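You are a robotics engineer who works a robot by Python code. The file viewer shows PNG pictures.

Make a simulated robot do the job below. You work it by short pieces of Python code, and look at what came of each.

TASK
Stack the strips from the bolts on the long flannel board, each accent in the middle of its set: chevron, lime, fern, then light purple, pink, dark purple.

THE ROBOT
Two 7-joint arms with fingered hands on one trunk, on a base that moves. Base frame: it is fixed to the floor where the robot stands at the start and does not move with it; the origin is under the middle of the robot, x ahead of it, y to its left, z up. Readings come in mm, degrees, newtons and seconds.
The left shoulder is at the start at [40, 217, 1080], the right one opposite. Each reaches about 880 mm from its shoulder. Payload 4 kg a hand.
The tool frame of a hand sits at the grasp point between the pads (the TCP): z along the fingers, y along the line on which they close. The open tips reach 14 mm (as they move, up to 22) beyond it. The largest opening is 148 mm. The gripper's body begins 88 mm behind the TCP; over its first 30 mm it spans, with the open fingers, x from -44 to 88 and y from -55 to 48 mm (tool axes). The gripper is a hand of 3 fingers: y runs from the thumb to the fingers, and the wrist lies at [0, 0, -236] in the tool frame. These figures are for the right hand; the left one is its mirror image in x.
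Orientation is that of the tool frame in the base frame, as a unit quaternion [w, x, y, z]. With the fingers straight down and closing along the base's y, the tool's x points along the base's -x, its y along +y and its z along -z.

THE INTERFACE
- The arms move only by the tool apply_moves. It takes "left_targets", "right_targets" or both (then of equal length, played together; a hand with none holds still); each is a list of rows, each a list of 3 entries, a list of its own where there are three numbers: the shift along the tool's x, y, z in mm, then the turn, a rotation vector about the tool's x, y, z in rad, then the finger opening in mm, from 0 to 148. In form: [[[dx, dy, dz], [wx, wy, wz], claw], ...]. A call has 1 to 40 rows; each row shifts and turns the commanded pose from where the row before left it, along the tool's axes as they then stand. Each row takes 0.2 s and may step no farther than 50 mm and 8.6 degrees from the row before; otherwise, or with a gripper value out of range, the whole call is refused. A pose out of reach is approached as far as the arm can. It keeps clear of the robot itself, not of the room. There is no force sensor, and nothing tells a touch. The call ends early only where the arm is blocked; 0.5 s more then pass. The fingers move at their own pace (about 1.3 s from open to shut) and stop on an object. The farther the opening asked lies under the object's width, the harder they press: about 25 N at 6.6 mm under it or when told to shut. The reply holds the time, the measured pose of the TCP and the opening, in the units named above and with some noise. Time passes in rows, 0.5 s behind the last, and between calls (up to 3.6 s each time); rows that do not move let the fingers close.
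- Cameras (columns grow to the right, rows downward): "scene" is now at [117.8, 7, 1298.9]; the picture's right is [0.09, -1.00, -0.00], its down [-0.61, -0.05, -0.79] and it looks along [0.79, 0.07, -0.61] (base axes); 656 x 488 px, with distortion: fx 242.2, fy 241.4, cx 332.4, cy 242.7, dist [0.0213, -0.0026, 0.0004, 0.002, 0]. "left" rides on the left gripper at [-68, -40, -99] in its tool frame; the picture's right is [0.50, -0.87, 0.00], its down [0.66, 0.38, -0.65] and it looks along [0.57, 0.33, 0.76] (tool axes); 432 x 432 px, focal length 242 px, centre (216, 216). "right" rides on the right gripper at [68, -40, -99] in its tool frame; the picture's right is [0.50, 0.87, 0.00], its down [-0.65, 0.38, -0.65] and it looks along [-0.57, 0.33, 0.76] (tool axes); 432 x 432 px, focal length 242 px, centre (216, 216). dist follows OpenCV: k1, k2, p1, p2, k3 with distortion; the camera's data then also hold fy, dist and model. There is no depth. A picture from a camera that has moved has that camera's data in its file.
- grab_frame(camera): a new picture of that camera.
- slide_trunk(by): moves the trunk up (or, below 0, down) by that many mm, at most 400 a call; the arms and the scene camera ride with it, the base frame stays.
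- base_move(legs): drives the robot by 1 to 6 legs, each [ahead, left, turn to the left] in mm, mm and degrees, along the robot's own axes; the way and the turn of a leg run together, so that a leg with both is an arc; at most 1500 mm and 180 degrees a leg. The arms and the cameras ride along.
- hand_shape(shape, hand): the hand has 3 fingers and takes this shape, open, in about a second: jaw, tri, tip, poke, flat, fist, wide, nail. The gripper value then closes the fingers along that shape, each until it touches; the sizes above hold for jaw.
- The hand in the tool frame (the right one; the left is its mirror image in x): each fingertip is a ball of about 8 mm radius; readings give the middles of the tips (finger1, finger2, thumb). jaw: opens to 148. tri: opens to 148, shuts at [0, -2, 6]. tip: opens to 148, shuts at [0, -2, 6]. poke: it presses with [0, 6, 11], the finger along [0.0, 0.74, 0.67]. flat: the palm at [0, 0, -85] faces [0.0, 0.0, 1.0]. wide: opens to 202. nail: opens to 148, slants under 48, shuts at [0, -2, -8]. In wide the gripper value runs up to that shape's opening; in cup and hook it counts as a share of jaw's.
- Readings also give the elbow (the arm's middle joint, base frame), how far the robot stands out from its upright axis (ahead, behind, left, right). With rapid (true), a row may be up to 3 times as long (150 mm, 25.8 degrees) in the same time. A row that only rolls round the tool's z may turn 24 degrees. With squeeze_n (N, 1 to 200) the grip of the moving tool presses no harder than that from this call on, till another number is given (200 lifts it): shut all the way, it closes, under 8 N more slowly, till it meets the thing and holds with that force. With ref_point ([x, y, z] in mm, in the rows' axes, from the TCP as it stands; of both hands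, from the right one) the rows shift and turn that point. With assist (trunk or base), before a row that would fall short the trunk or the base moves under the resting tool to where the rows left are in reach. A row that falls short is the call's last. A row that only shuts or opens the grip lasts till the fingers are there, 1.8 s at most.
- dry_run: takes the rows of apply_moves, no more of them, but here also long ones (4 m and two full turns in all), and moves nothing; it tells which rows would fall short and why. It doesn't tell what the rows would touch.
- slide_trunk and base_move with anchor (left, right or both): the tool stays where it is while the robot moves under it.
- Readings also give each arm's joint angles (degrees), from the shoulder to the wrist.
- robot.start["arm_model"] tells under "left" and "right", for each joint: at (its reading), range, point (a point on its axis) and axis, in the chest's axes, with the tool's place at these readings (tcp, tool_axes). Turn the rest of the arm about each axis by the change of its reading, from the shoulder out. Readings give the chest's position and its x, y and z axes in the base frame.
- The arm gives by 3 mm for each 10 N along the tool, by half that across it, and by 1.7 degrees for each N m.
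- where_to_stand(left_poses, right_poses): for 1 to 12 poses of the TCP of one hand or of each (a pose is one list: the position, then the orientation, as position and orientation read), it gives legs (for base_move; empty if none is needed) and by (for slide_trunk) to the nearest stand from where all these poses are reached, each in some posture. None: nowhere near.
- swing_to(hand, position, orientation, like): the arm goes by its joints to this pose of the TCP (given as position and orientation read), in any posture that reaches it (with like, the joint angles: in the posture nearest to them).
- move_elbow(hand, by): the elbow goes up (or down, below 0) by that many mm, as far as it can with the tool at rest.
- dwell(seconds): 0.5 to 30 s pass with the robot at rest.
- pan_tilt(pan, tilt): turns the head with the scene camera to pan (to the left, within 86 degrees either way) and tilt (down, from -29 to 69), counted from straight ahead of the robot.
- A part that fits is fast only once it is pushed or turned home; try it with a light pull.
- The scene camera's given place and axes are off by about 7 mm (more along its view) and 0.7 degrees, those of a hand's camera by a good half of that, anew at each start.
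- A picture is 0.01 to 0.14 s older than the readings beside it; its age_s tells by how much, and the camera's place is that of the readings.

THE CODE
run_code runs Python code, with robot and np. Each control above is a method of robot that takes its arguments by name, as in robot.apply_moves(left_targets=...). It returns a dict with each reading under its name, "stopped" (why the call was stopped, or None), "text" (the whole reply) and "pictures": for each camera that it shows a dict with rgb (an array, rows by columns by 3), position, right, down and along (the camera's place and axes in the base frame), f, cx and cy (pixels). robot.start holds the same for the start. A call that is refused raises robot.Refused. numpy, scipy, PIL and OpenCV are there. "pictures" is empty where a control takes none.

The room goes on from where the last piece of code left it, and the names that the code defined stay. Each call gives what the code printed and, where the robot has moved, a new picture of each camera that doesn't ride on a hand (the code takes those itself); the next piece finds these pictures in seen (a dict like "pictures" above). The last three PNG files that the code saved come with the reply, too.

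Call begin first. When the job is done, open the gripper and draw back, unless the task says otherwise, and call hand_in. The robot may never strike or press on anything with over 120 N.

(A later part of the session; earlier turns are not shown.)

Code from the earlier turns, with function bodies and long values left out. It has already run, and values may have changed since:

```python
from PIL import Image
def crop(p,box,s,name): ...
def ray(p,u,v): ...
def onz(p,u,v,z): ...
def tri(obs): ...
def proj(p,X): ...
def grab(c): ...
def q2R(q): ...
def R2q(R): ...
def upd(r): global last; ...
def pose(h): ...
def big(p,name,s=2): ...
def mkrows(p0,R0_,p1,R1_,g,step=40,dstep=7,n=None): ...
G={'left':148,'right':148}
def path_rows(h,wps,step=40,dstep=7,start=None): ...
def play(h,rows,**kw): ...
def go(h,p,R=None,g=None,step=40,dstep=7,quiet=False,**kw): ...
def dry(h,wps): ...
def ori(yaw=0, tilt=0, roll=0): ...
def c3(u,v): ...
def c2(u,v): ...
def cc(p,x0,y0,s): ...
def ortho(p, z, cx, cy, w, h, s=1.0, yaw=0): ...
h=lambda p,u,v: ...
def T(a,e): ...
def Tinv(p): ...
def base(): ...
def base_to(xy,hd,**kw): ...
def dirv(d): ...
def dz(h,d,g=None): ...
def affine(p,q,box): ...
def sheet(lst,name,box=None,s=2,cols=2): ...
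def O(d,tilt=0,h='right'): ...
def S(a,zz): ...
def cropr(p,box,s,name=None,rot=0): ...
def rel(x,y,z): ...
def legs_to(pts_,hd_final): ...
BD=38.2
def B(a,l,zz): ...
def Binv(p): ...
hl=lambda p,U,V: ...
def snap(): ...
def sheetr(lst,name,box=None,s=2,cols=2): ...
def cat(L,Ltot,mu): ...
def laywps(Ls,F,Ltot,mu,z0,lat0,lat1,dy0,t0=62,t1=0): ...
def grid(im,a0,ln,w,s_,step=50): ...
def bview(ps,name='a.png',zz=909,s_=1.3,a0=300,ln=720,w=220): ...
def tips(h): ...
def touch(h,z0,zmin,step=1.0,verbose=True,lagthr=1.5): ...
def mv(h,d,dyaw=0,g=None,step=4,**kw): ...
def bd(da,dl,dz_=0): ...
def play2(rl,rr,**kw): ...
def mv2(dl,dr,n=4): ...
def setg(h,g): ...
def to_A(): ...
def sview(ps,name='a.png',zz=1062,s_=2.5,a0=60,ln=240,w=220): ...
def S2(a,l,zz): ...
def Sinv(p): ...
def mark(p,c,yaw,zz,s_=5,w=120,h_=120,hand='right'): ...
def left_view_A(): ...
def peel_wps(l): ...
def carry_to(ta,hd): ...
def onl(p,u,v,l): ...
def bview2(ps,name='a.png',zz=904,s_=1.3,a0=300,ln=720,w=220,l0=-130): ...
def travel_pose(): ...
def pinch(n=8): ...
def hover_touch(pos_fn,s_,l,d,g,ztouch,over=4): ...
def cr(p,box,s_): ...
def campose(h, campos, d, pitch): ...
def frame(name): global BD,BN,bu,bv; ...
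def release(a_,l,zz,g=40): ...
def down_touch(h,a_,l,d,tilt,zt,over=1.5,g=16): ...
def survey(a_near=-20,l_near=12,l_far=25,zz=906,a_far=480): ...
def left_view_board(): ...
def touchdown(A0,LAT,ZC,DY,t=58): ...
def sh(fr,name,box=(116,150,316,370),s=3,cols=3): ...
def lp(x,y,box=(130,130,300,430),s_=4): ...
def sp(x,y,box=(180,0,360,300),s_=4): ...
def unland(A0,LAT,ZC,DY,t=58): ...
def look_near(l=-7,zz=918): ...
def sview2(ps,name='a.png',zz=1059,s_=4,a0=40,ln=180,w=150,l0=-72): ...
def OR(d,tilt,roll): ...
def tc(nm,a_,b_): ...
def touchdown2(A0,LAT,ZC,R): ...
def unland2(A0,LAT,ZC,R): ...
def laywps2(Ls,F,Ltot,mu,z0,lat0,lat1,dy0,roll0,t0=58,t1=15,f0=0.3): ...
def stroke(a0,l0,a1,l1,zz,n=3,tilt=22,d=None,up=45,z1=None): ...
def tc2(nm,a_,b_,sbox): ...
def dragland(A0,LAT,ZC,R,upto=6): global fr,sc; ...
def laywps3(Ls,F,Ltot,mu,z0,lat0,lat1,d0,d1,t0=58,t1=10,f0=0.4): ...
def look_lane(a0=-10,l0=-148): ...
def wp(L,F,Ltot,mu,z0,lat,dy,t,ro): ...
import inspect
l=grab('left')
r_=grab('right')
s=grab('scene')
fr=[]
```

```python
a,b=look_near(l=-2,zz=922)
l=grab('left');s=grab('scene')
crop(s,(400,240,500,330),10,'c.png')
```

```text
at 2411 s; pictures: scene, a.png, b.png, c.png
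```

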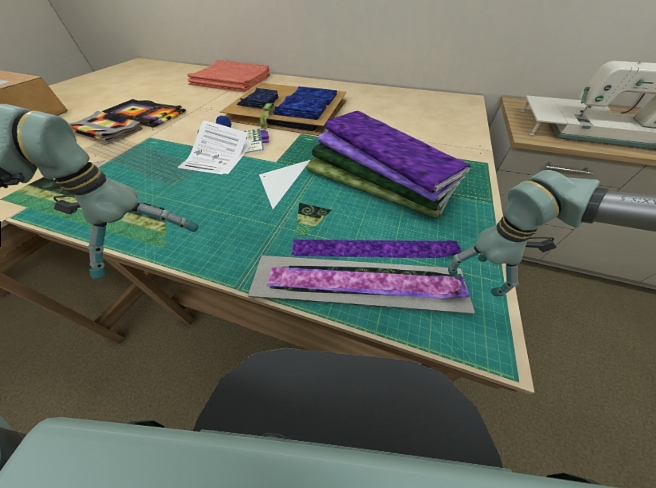

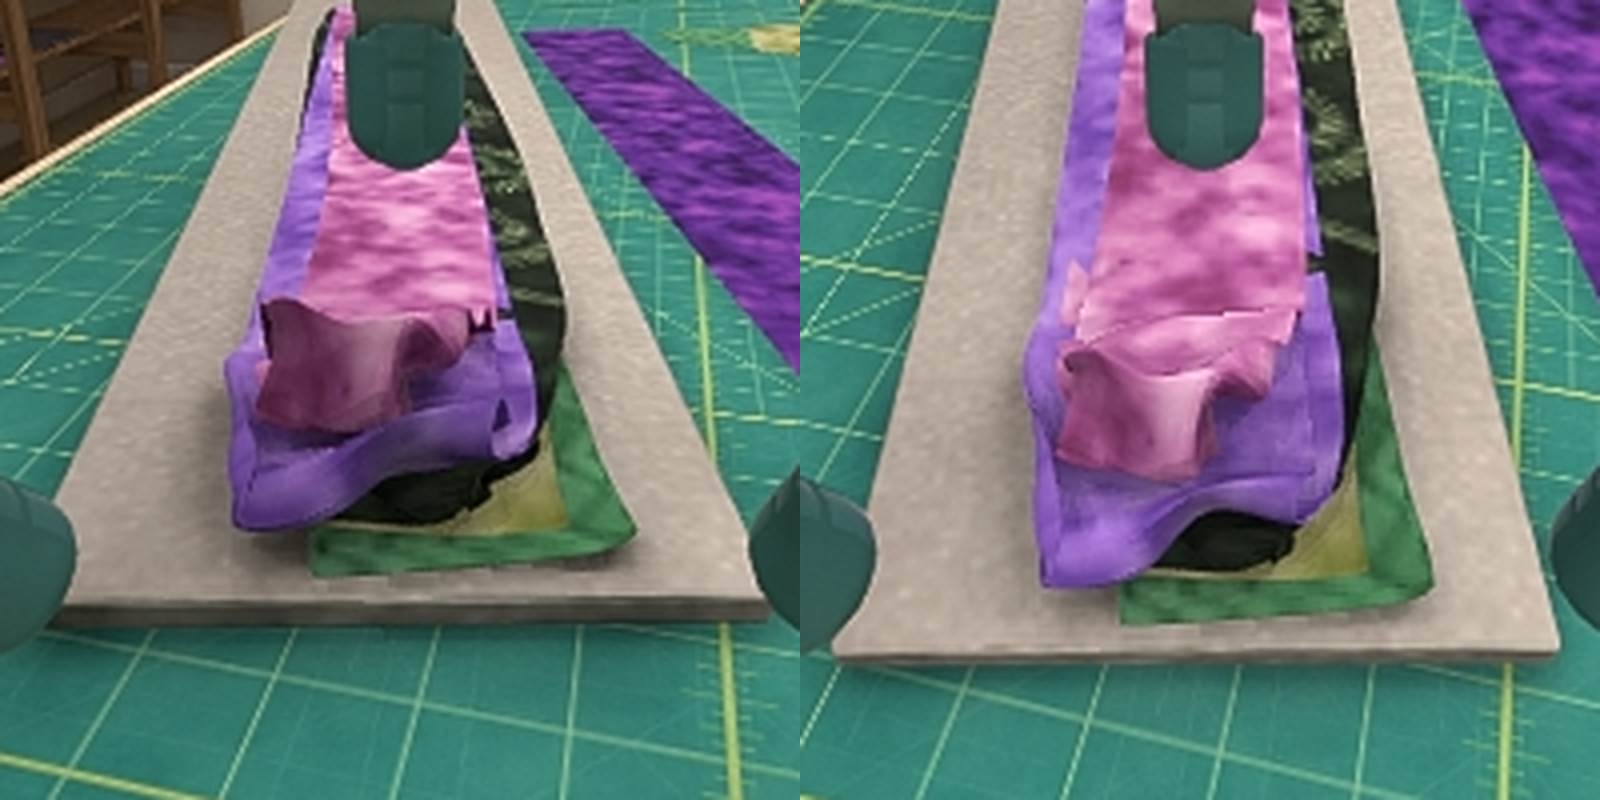

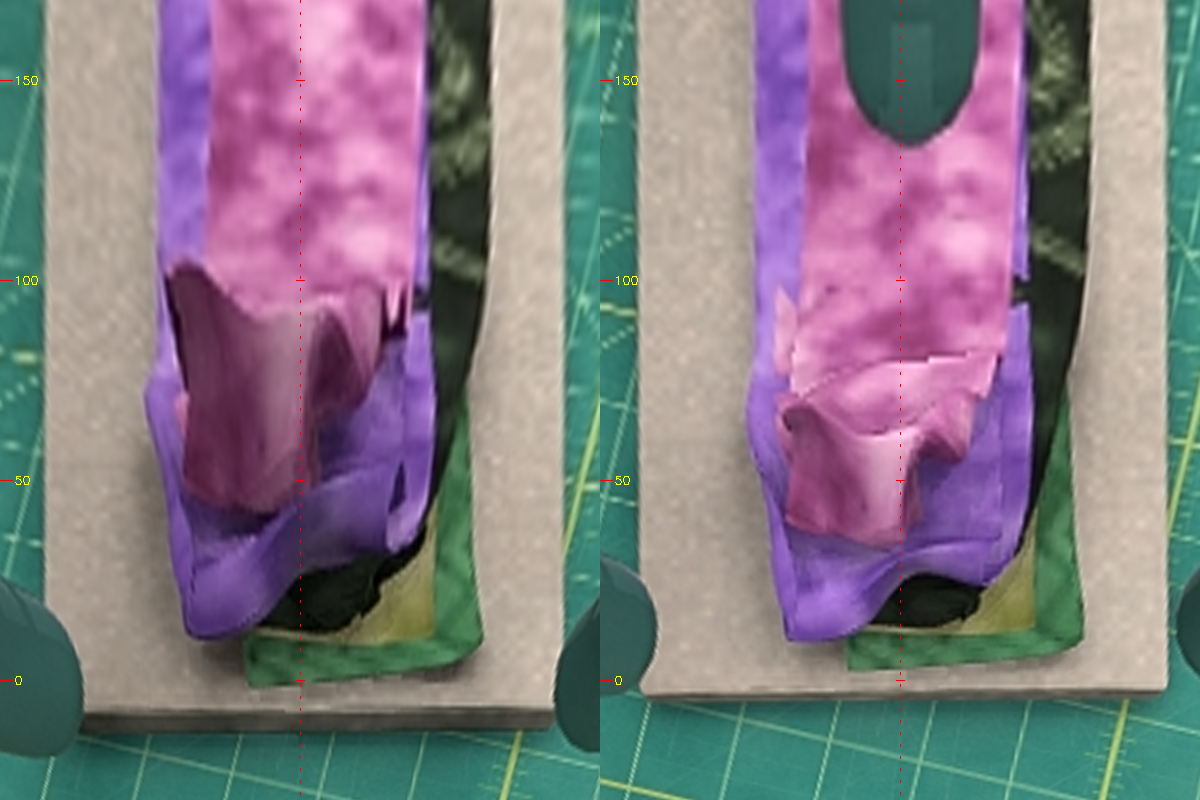

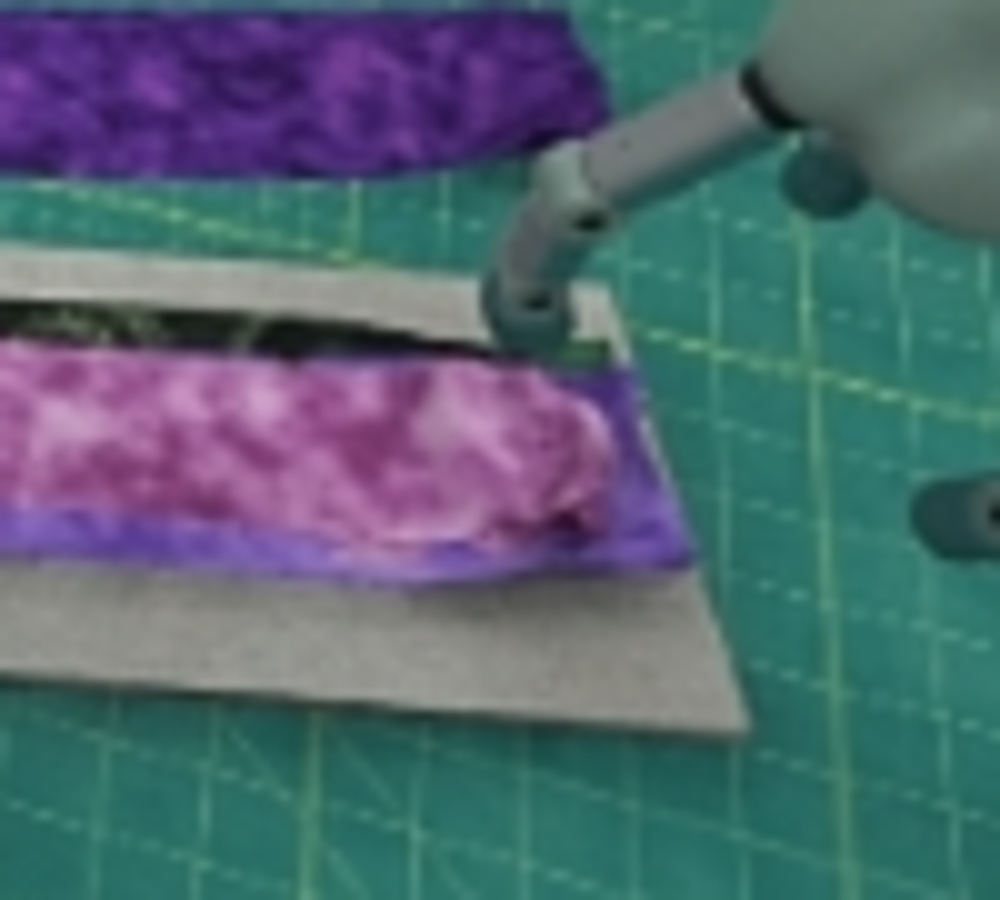

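```python
go('right',B(-10,0,1010),O(BD,15),quiet=True)
upd(robot.hand_shape(shape='jaw',hand='left'));G['left']=148
setg('left',22)
go('left',B(400,10,1060),O(BD+180,22,'left'),quiet=True)
go('left',B(200,-2,1000),O(BD+180,22,'left'),quiet=True)
down_touch('left',190,-3,BD+180,22,934,over=2.5,g=22)
setg('right',22)
print(Binv(pose('left')[0]))
a=grab('right');l=grab('left')
sh([a,l],'a.png',box=(116,130,316,330),s=4,cols=2)
```

```text
left [(937.5, 2.7), (936.0, 1.9), (934.5, 1.7), (933.0, 2.4), (931.5, 1.2)]
[189.5  -2.4 933. ]
at 2429 s; pictures: scene, a.png
```

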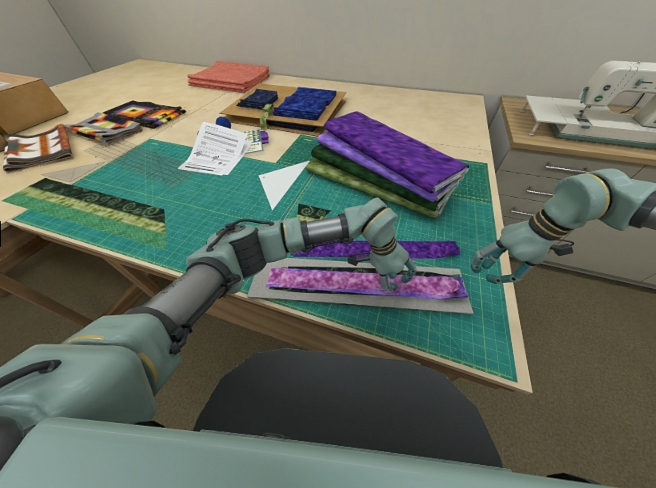

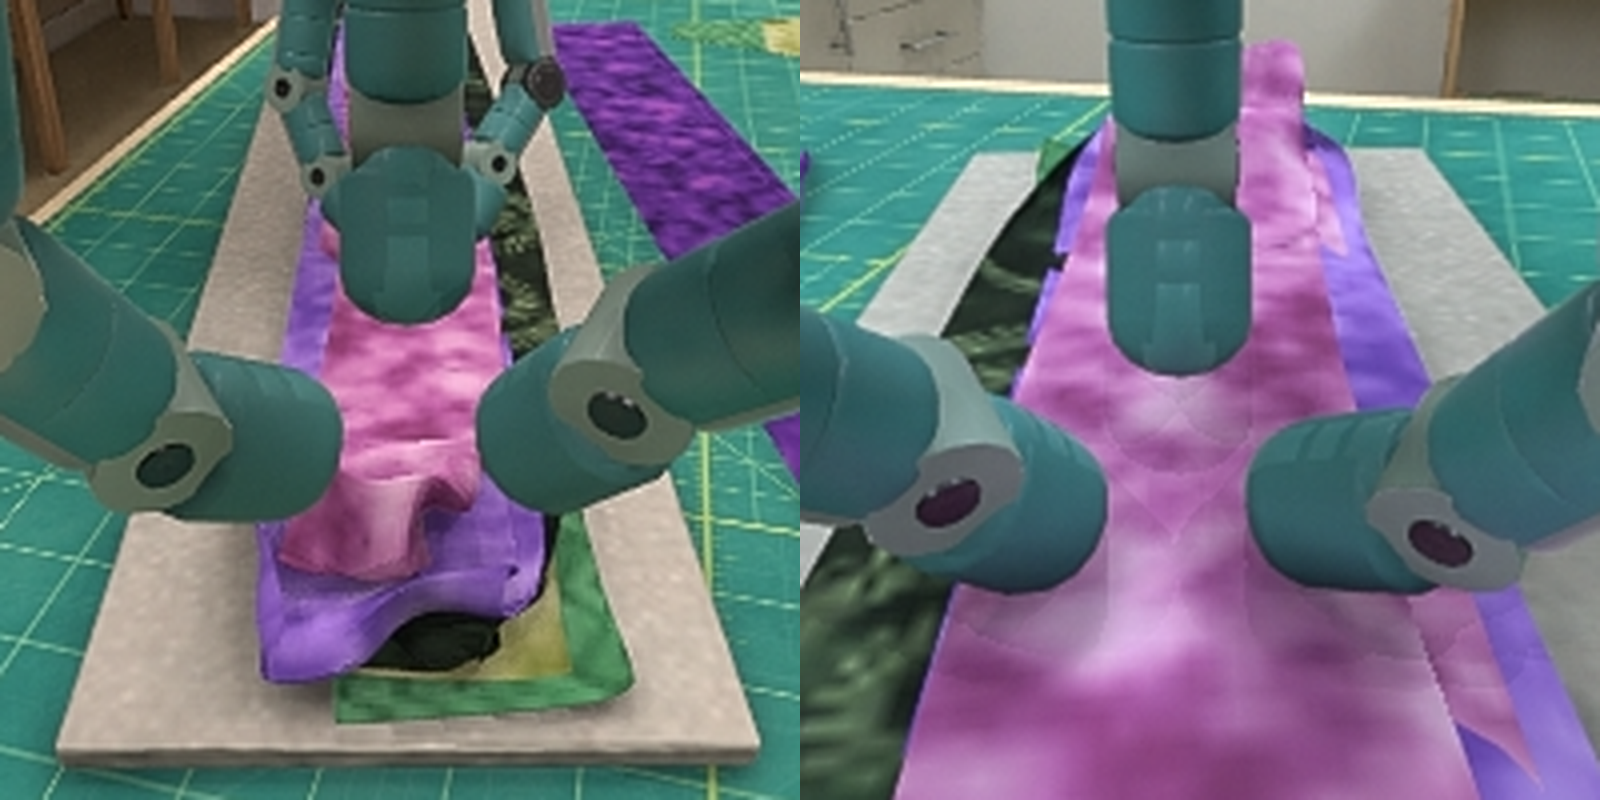

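```python
r=dz('left',-1.5);print(Binv(pose('left')[0]))
r=dz('left',0);print(Binv(pose('left')[0]))
fr=stroke(95,0,55,1,938,n=4,z1=939)
sh(fr,'a.png',box=(116,150,316,330),s=3,cols=3)
```

```text
[189.8  -2.8 932.7]
[190.   -2.7 932.7]
[ 94.4   0.1 937.1]
[ 85.7  -0.7 938.9]
[ 74.9   0.3 940.2]
[ 64.9   1.9 939. ]
[ 55.1  -0.1 938.1]
at 2442 s; pictures: scene, a.png
```

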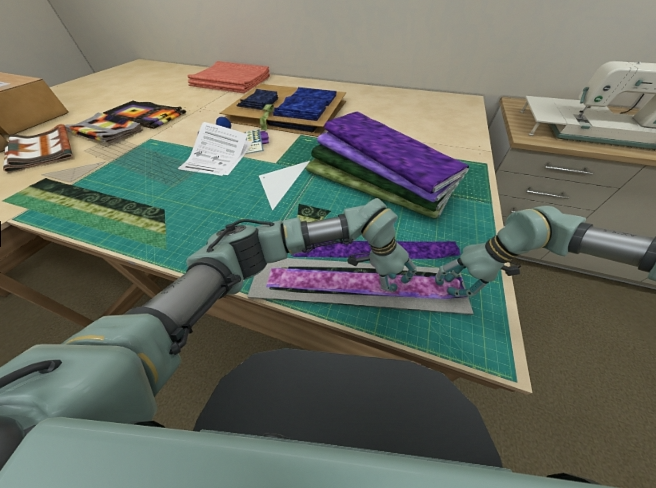

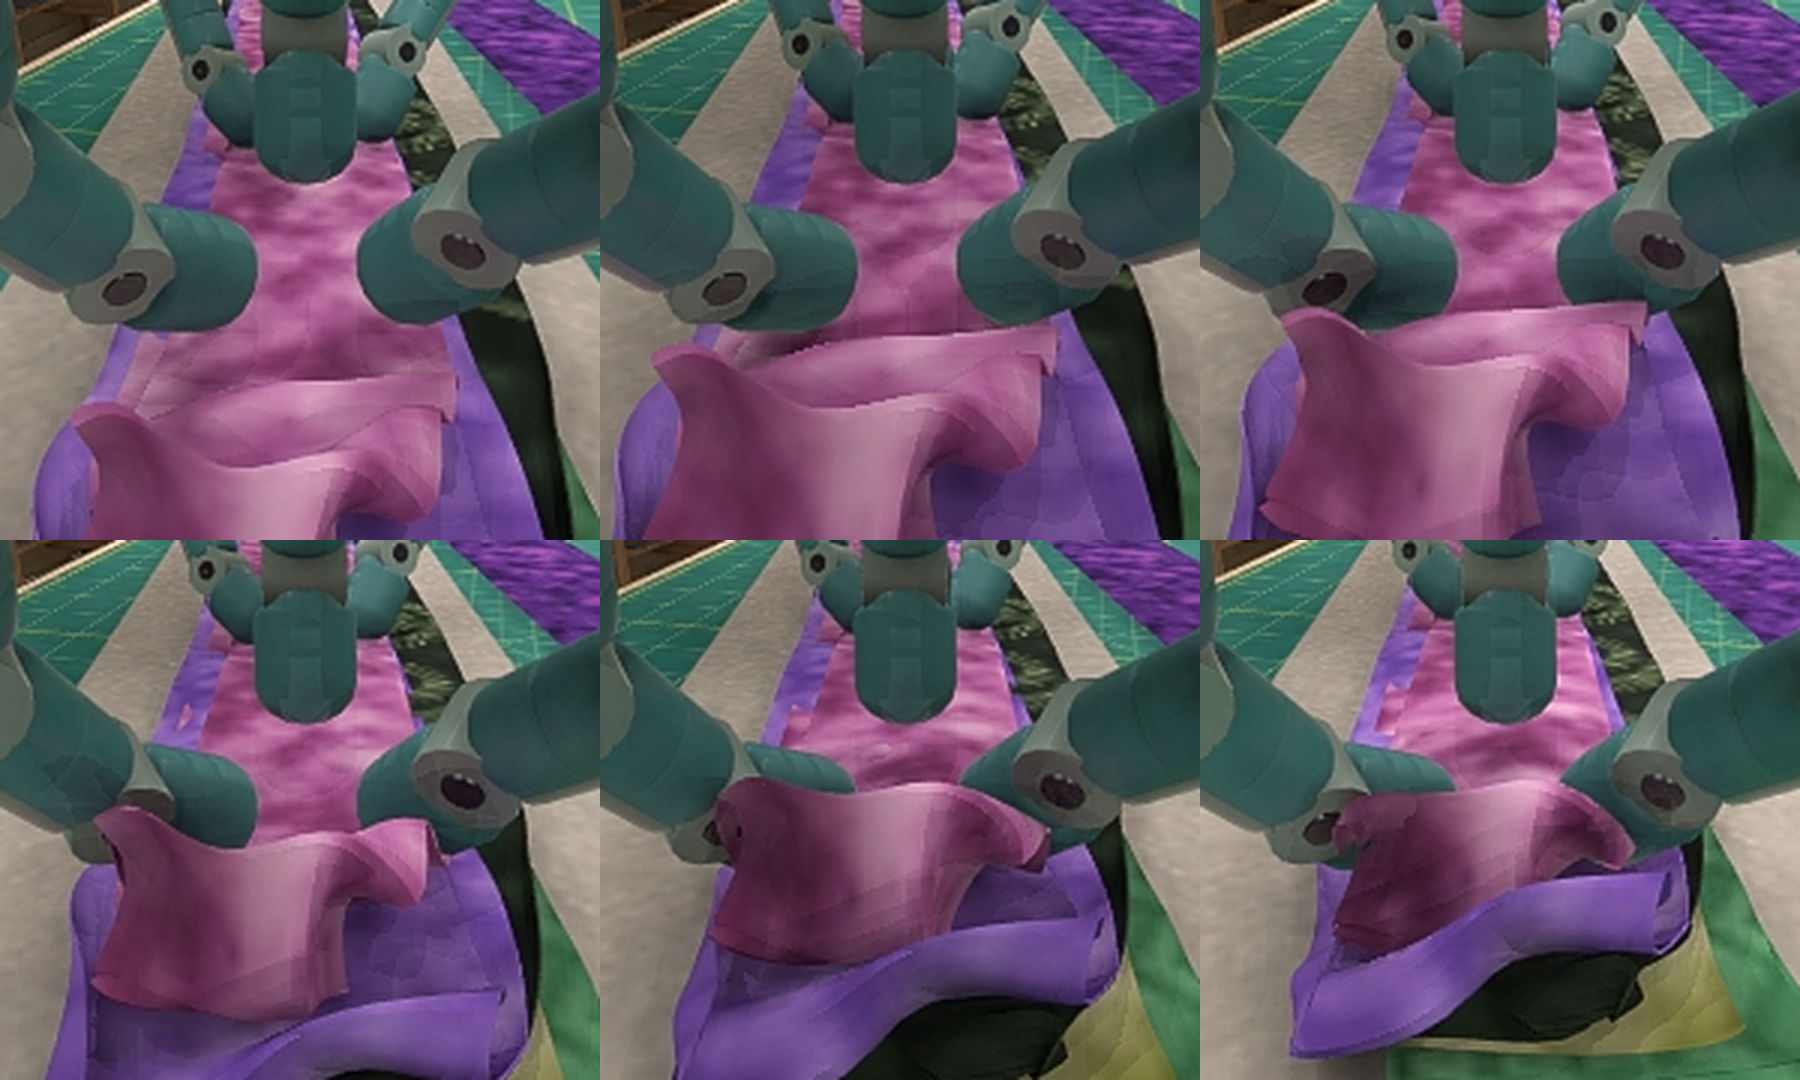

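```python
fr=[];R=O(BD,22)
for a_,z_ in [(48,939),(41,939),(34,940)]:
    go('right',B(a_,1,z_),R,step=2,quiet=True);print(Binv(pose('right')[0]));fr.append(grab('right'))
sh(fr,'a.png',box=(116,150,316,330),s=3,cols=3)
s=grab('scene');crop(s,(400,240,500,330),10,'c.png')
```

```text
[ 47.4   0.9 939.3]
[ 41.7   0.3 938.4]
[ 34.1   0.3 940.8]
at 2445 s; pictures: scene, a.png, c.png
```

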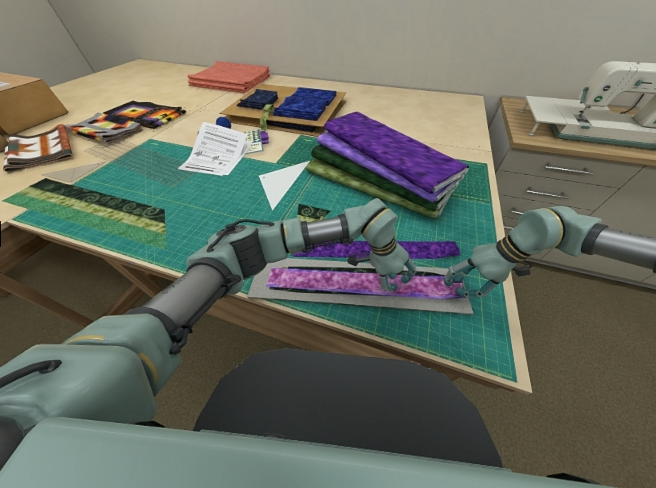

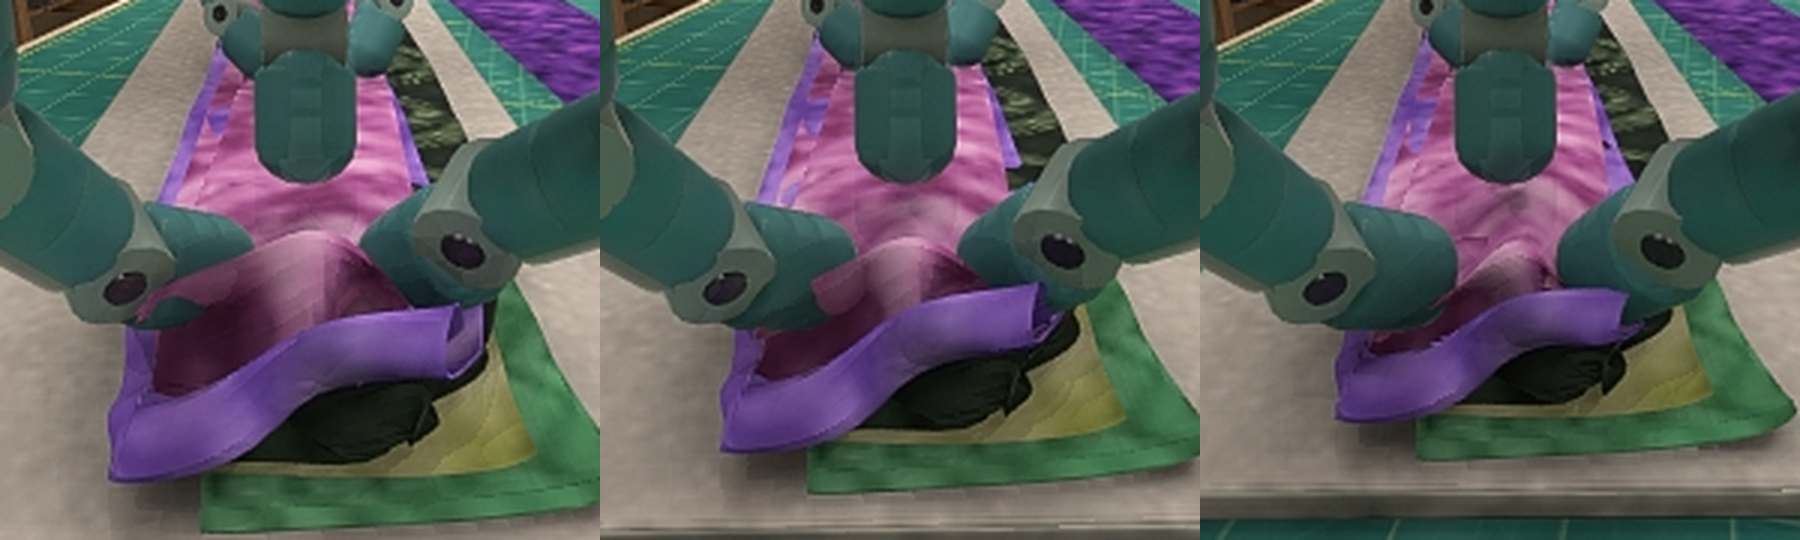

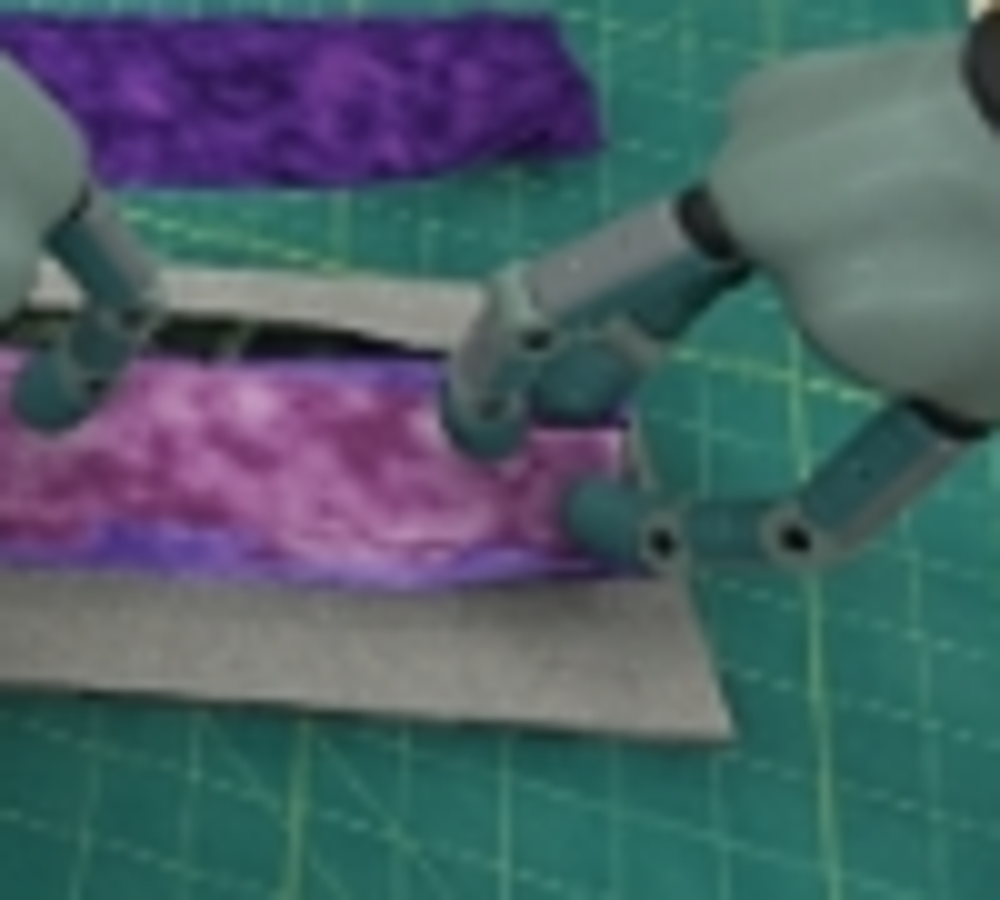

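```python
fr=[];R=O(BD,22)
for a_,z_ in [(28,940),(22,941)]:
    go('right',B(a_,1,z_),R,step=2,quiet=True);print(Binv(pose('right')[0]));fr.append(grab('right'))
sh(fr,'c.png',box=(116,150,316,330),s=3,cols=3)
a,b=look_near(l=-2,zz=925)
```

```text
[ 27.1   2.5 939.6]
[ 21.5   1.3 940.9]
at 2452 s; pictures: scene, c.png, a.png, b.png
```

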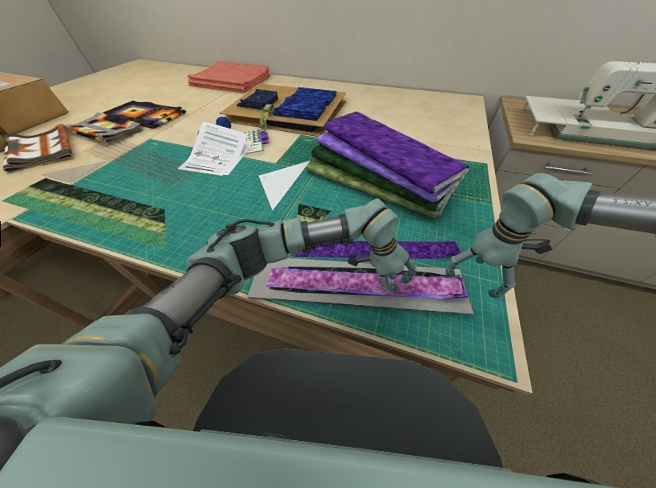

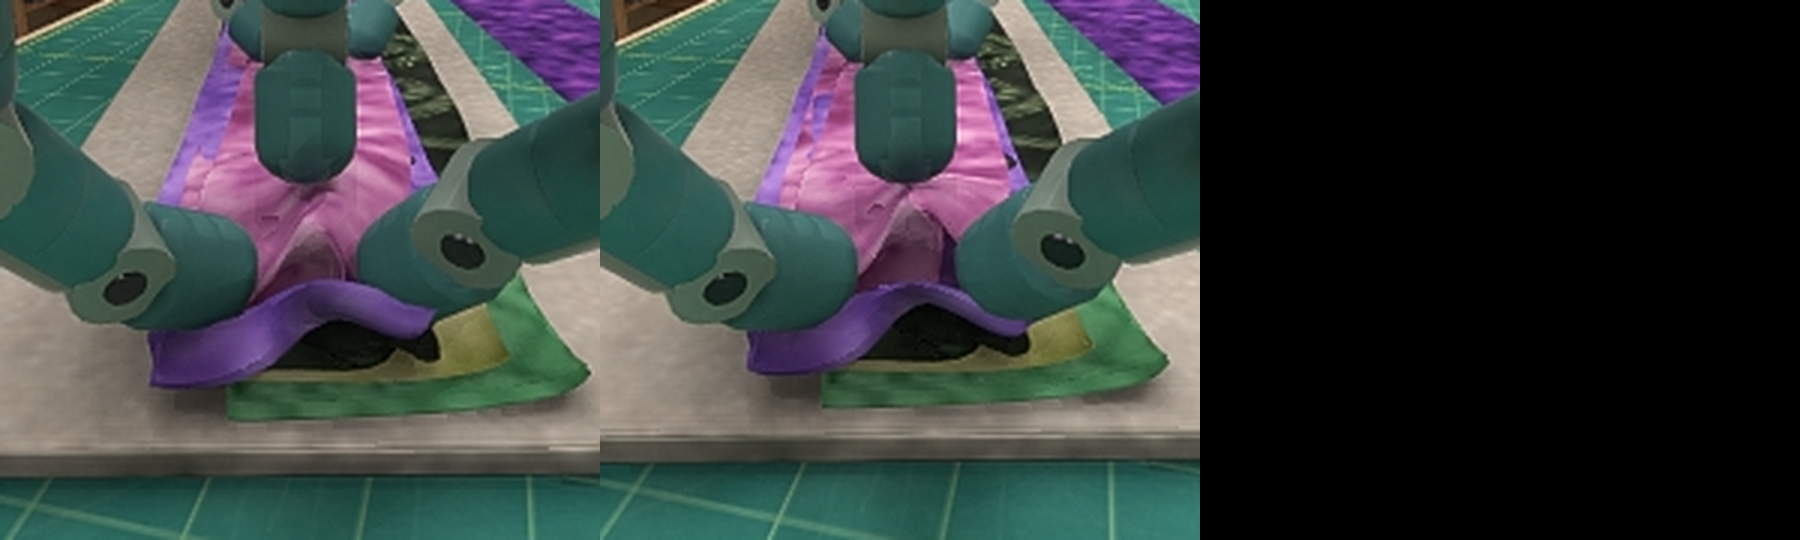

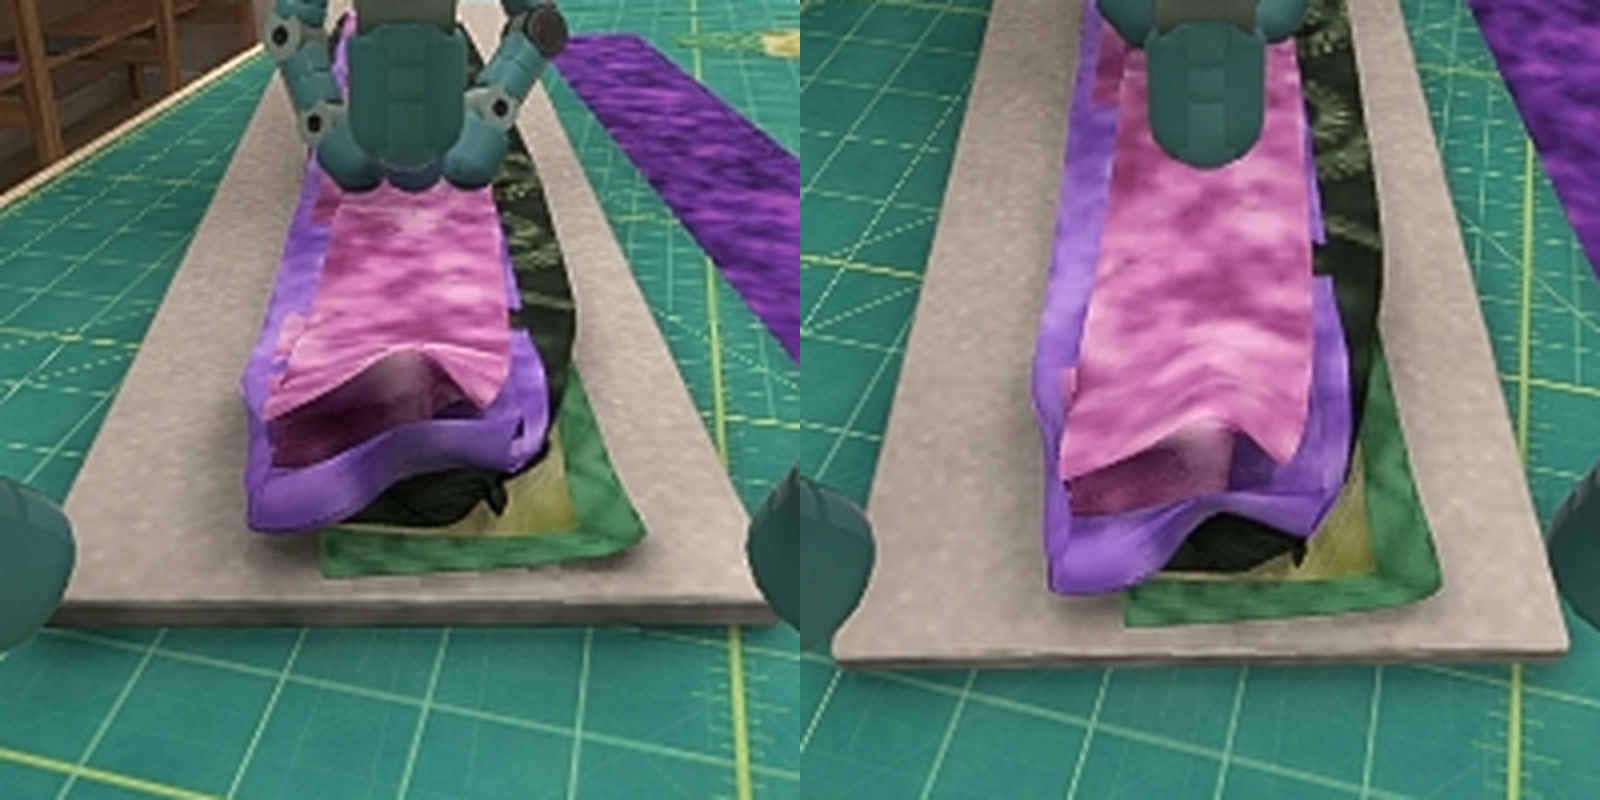

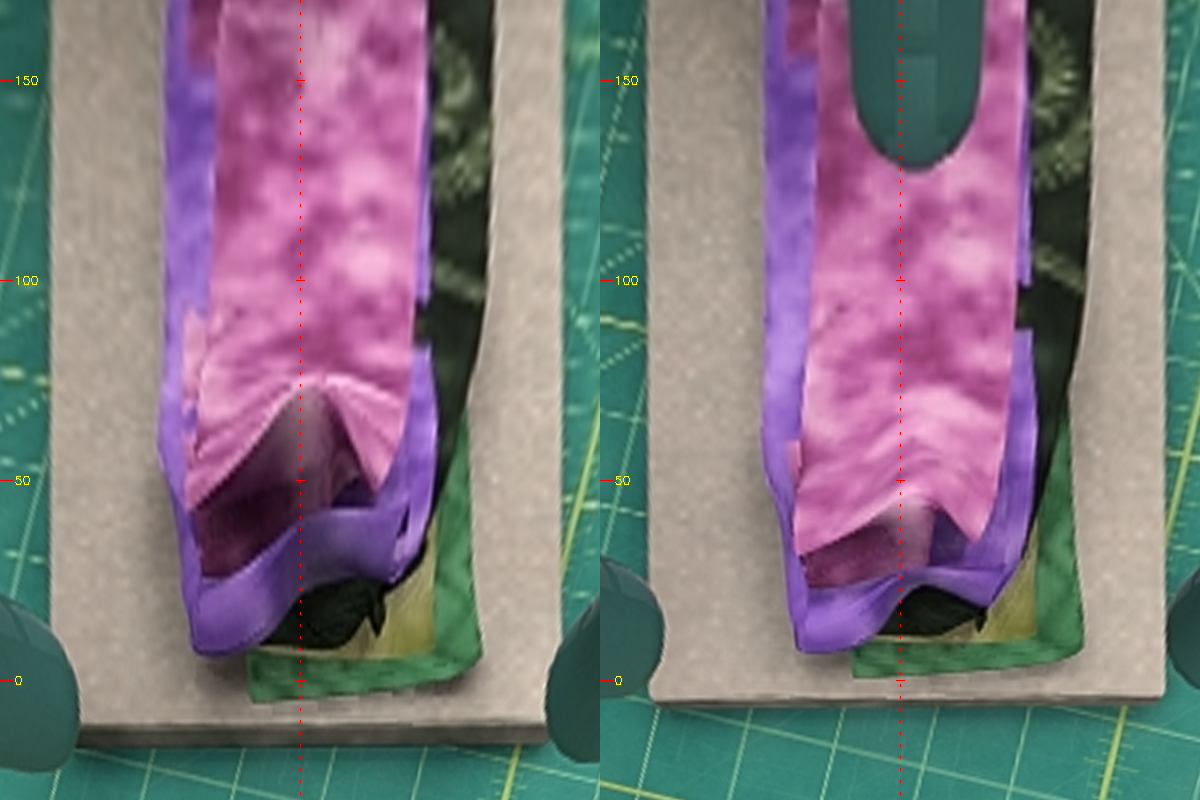

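```python
go('right',B(-60,-20,1060),O(BD,10),quiet=True)
mv('left',[0,0,25],step=4)
go('left',B(190,30,1020),quiet=True)
upd(robot.hand_shape(shape='wide',hand='left'));G['left']=202
print(dry('left',[(B(120,120,1040),O(BD-90-20,30,'left')),(B(60,130,990),O(BD-90-10,35,'left'))]))
```

```text
left hand would fall short: row 3, 4 (row 3: joint 5, 7 at its end (1 is at the shoulder); short by 20.0 mm and 12.0 degrees; no clear posture reaches the last pose from here; it does with the base -71.0 mm ahead and -71.0 to the left; it does with the tool turned by [-2.0, 12.0, -8.0] degrees about the base axes; with assist the robot looks for a place from which the rows are in reach)
left fingertips at the last pose, as now bent (base frame): [[377.0, 102.0, 967.0], [523.0, 28.0, 1061.0], [542.0, 191.0, 967.0]]
None
at 2457 s; pictures: scene
```

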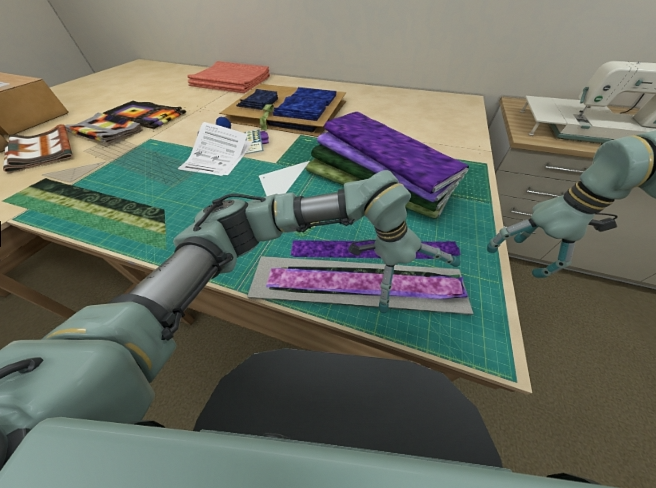

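```python
for d_,p_ in [(-130,B(130,90,1000)),(-120,B(110,80,1000)),(-140,B(140,80,1000))]:
    print(d_);dry('left',[(B(160,70,1030),O(BD-155,25,'left')),(p_,O(BD+d_,33,'left'))])
print('right');dry('right',[(B(-40,60,1040),O(BD-40,20)),(B(20,100,1000),O(BD-75,30))])
```

```text
-130
every row is in reach
left fingertips at the last pose, as now bent (base frame): [[469.0, 169.0, 979.0], [560.0, 28.0, 1069.0], [659.0, 164.0, 981.0]]
-120
left hand would fall short: row 4 (row 4: joint 5, 7 at its end (1 is at the shoulder); short by 10.0 mm and 6.0 degrees; another posture of the arm reaches the last pose; with assist the robot looks for a place from which the rows are in reach)
left fingertips at the last pose, as now bent (base frame): [[452.0, 131.0, 979.0], [566.0, 9.0, 1069.0], [639.0, 160.0, 981.0]]
-140
every row is in reach
left fingertips at the last pose, as now bent (base frame): [[494.0, 182.0, 979.0], [560.0, 28.0, 1069.0], [680.0, 145.0, 981.0]]
right
every row is in reach
right fingertips at the last pose, as now bent (base frame): [[482.0, 105.0, 979.0], [512.0, 24.0, 1021.0], [425.0, 29.0, 980.0]]
at 2457 s; pictures: scene
```

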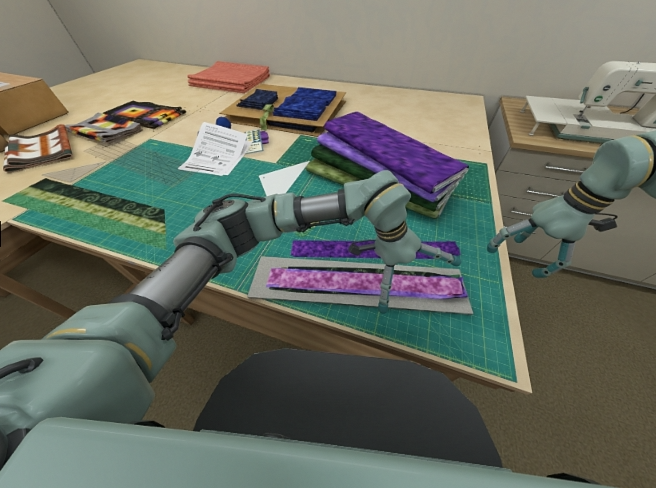

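```python
go('left',B(400,40,1120),O(BD+187,12,'left'),quiet=True)
go('left',B(780,40,1090),O(BD+187,10,'left'))
play('right',path_rows('right',[(B(-40,60,1040),O(BD-40,20),148),(B(35,70,985),O(BD-78,33),148)]))
print(Binv(pose('right')[0]));a=grab('right');print(Binv(a['position']))
sh([a],'a.png',box=(66,130,366,330),s=5,cols=1)
sideA=a
```

```text
left at [1102.7  477.5 1089.3] err [-1.8  0.7 -0.7] ang 0.2 open 202.0
[ 33.8  69.1 983.4]
[   8.9  185.8 1025.2]
at 2467 s; pictures: scene, a.png
```

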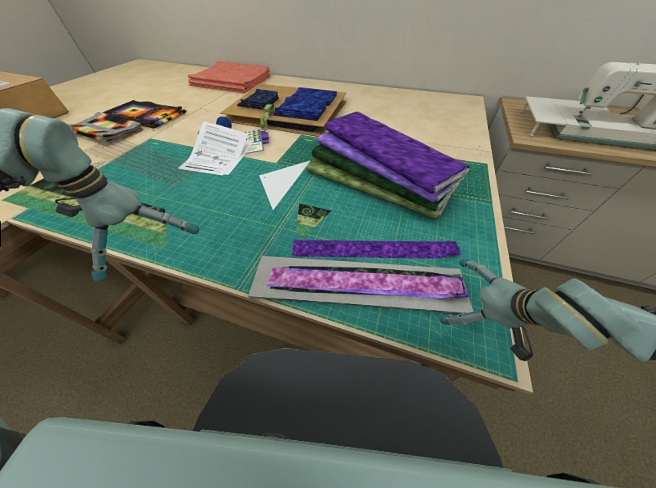

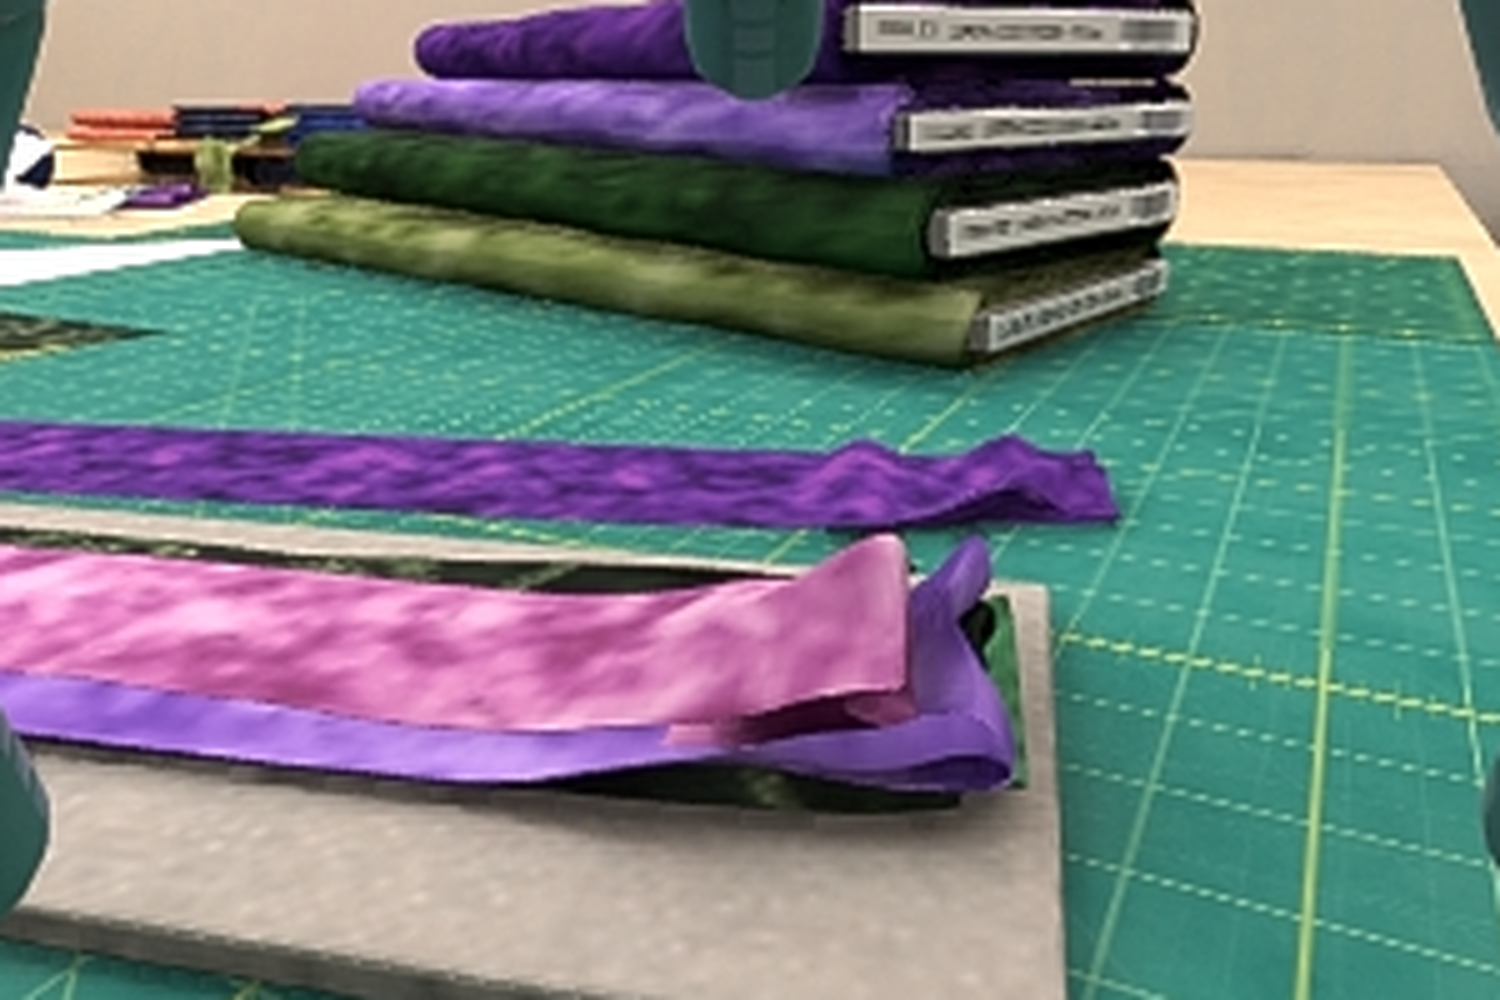

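```python
upd(robot.hand_shape(shape='jaw',hand='left'));G['left']=148
setg('left',18)
go('left',B(560,10,1030),O(BD+180,22,'left'),quiet=True)
go('left',B(490,3,960),O(BD+180,22,'left'),step=15,quiet=True)
l=grab('left')
sh([l],'a.png',box=(66,130,366,400),s=4,cols=1)
bview([l],'b.png',zz=917,s_=4,a0=520,ln=200,w=150)
```

```text
at 2476 s; pictures: scene, a.png, b.png
```

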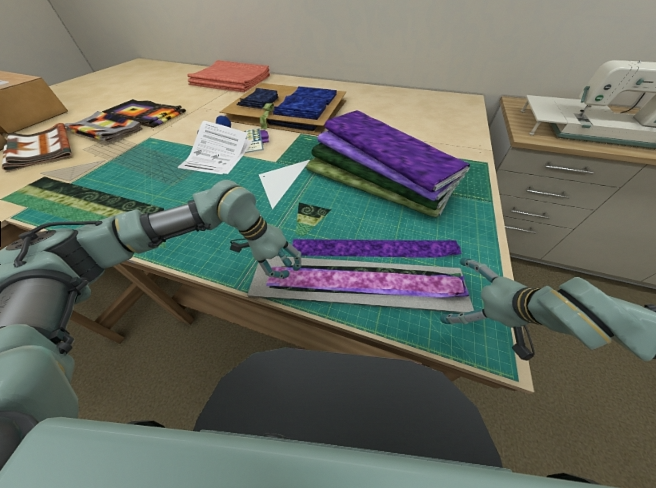

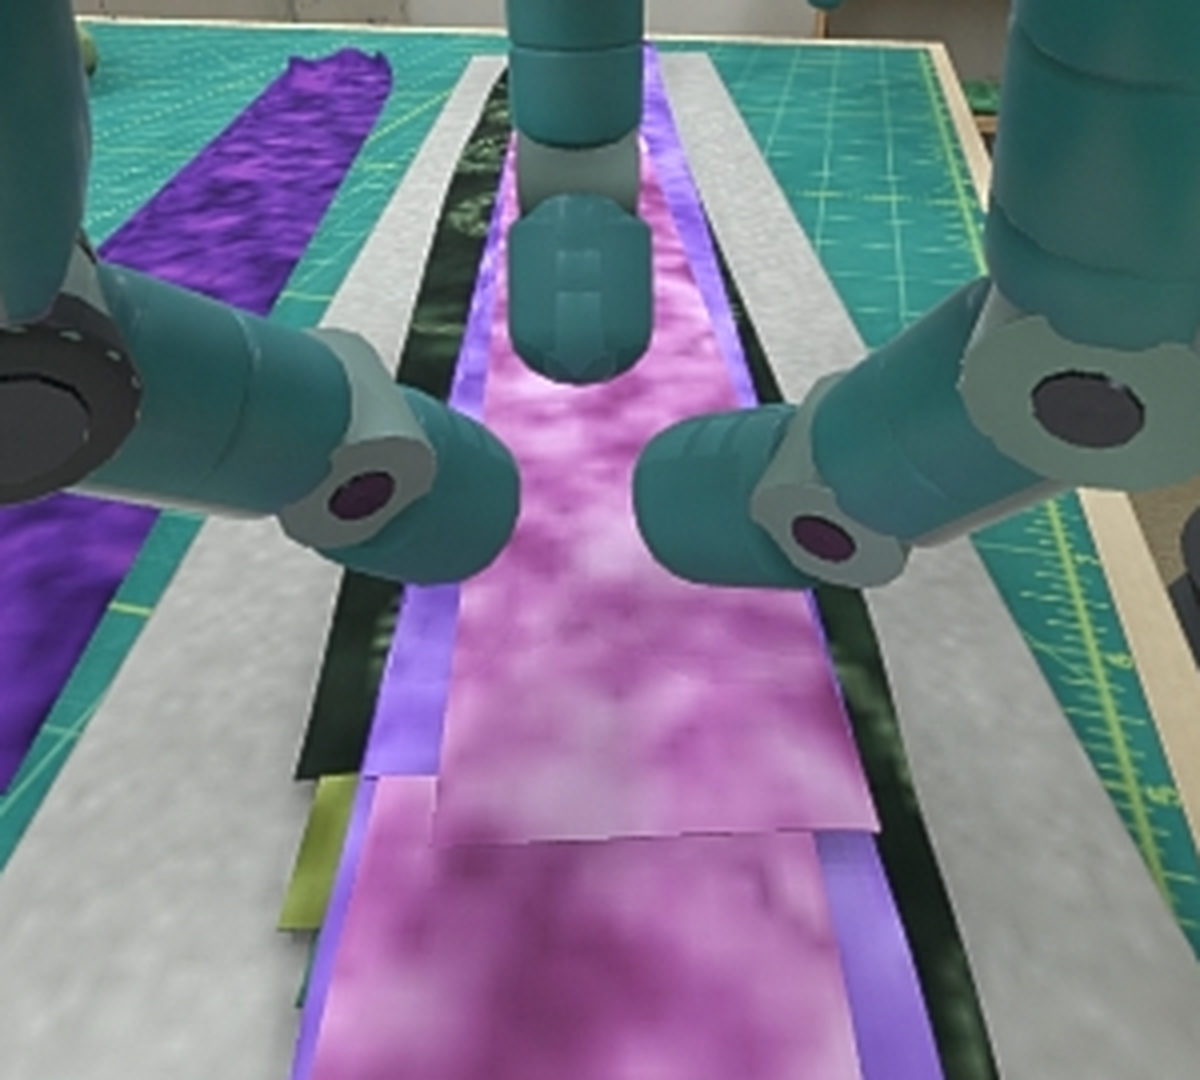

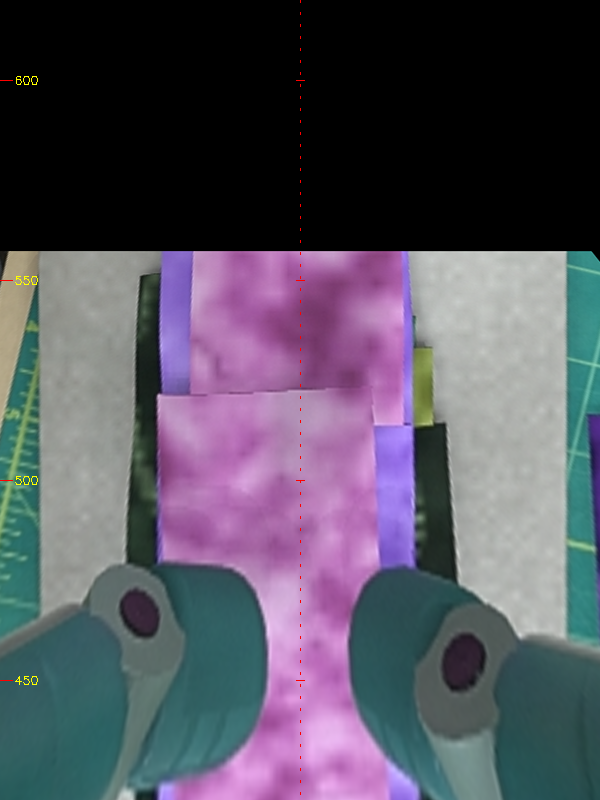

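```python
RL=O(BD+180,22,'left')
go('left',B(490,8,940),RL,step=5,quiet=True)
out=[]
for z in [937,935,933.5,932,931]:
    p=pose('left')[0]
    go('left',B(490,8,z),RL,step=1.5,quiet=True);dz('left',0);out.append((z,round(pose('left')[0][2],1)))
print(out)
l0=grab('left');r0=grab('right')
sh([l0],'a.png',box=(66,130,366,400),s=4,cols=1)
```

```text
[(937, np.float64(935.7)), (935, np.float64(936.0)), (933.5, np.float64(933.2)), (932, np.float64(932.9)), (931, np.float64(931.8))]
at 2482 s; pictures: scene, a.png
```

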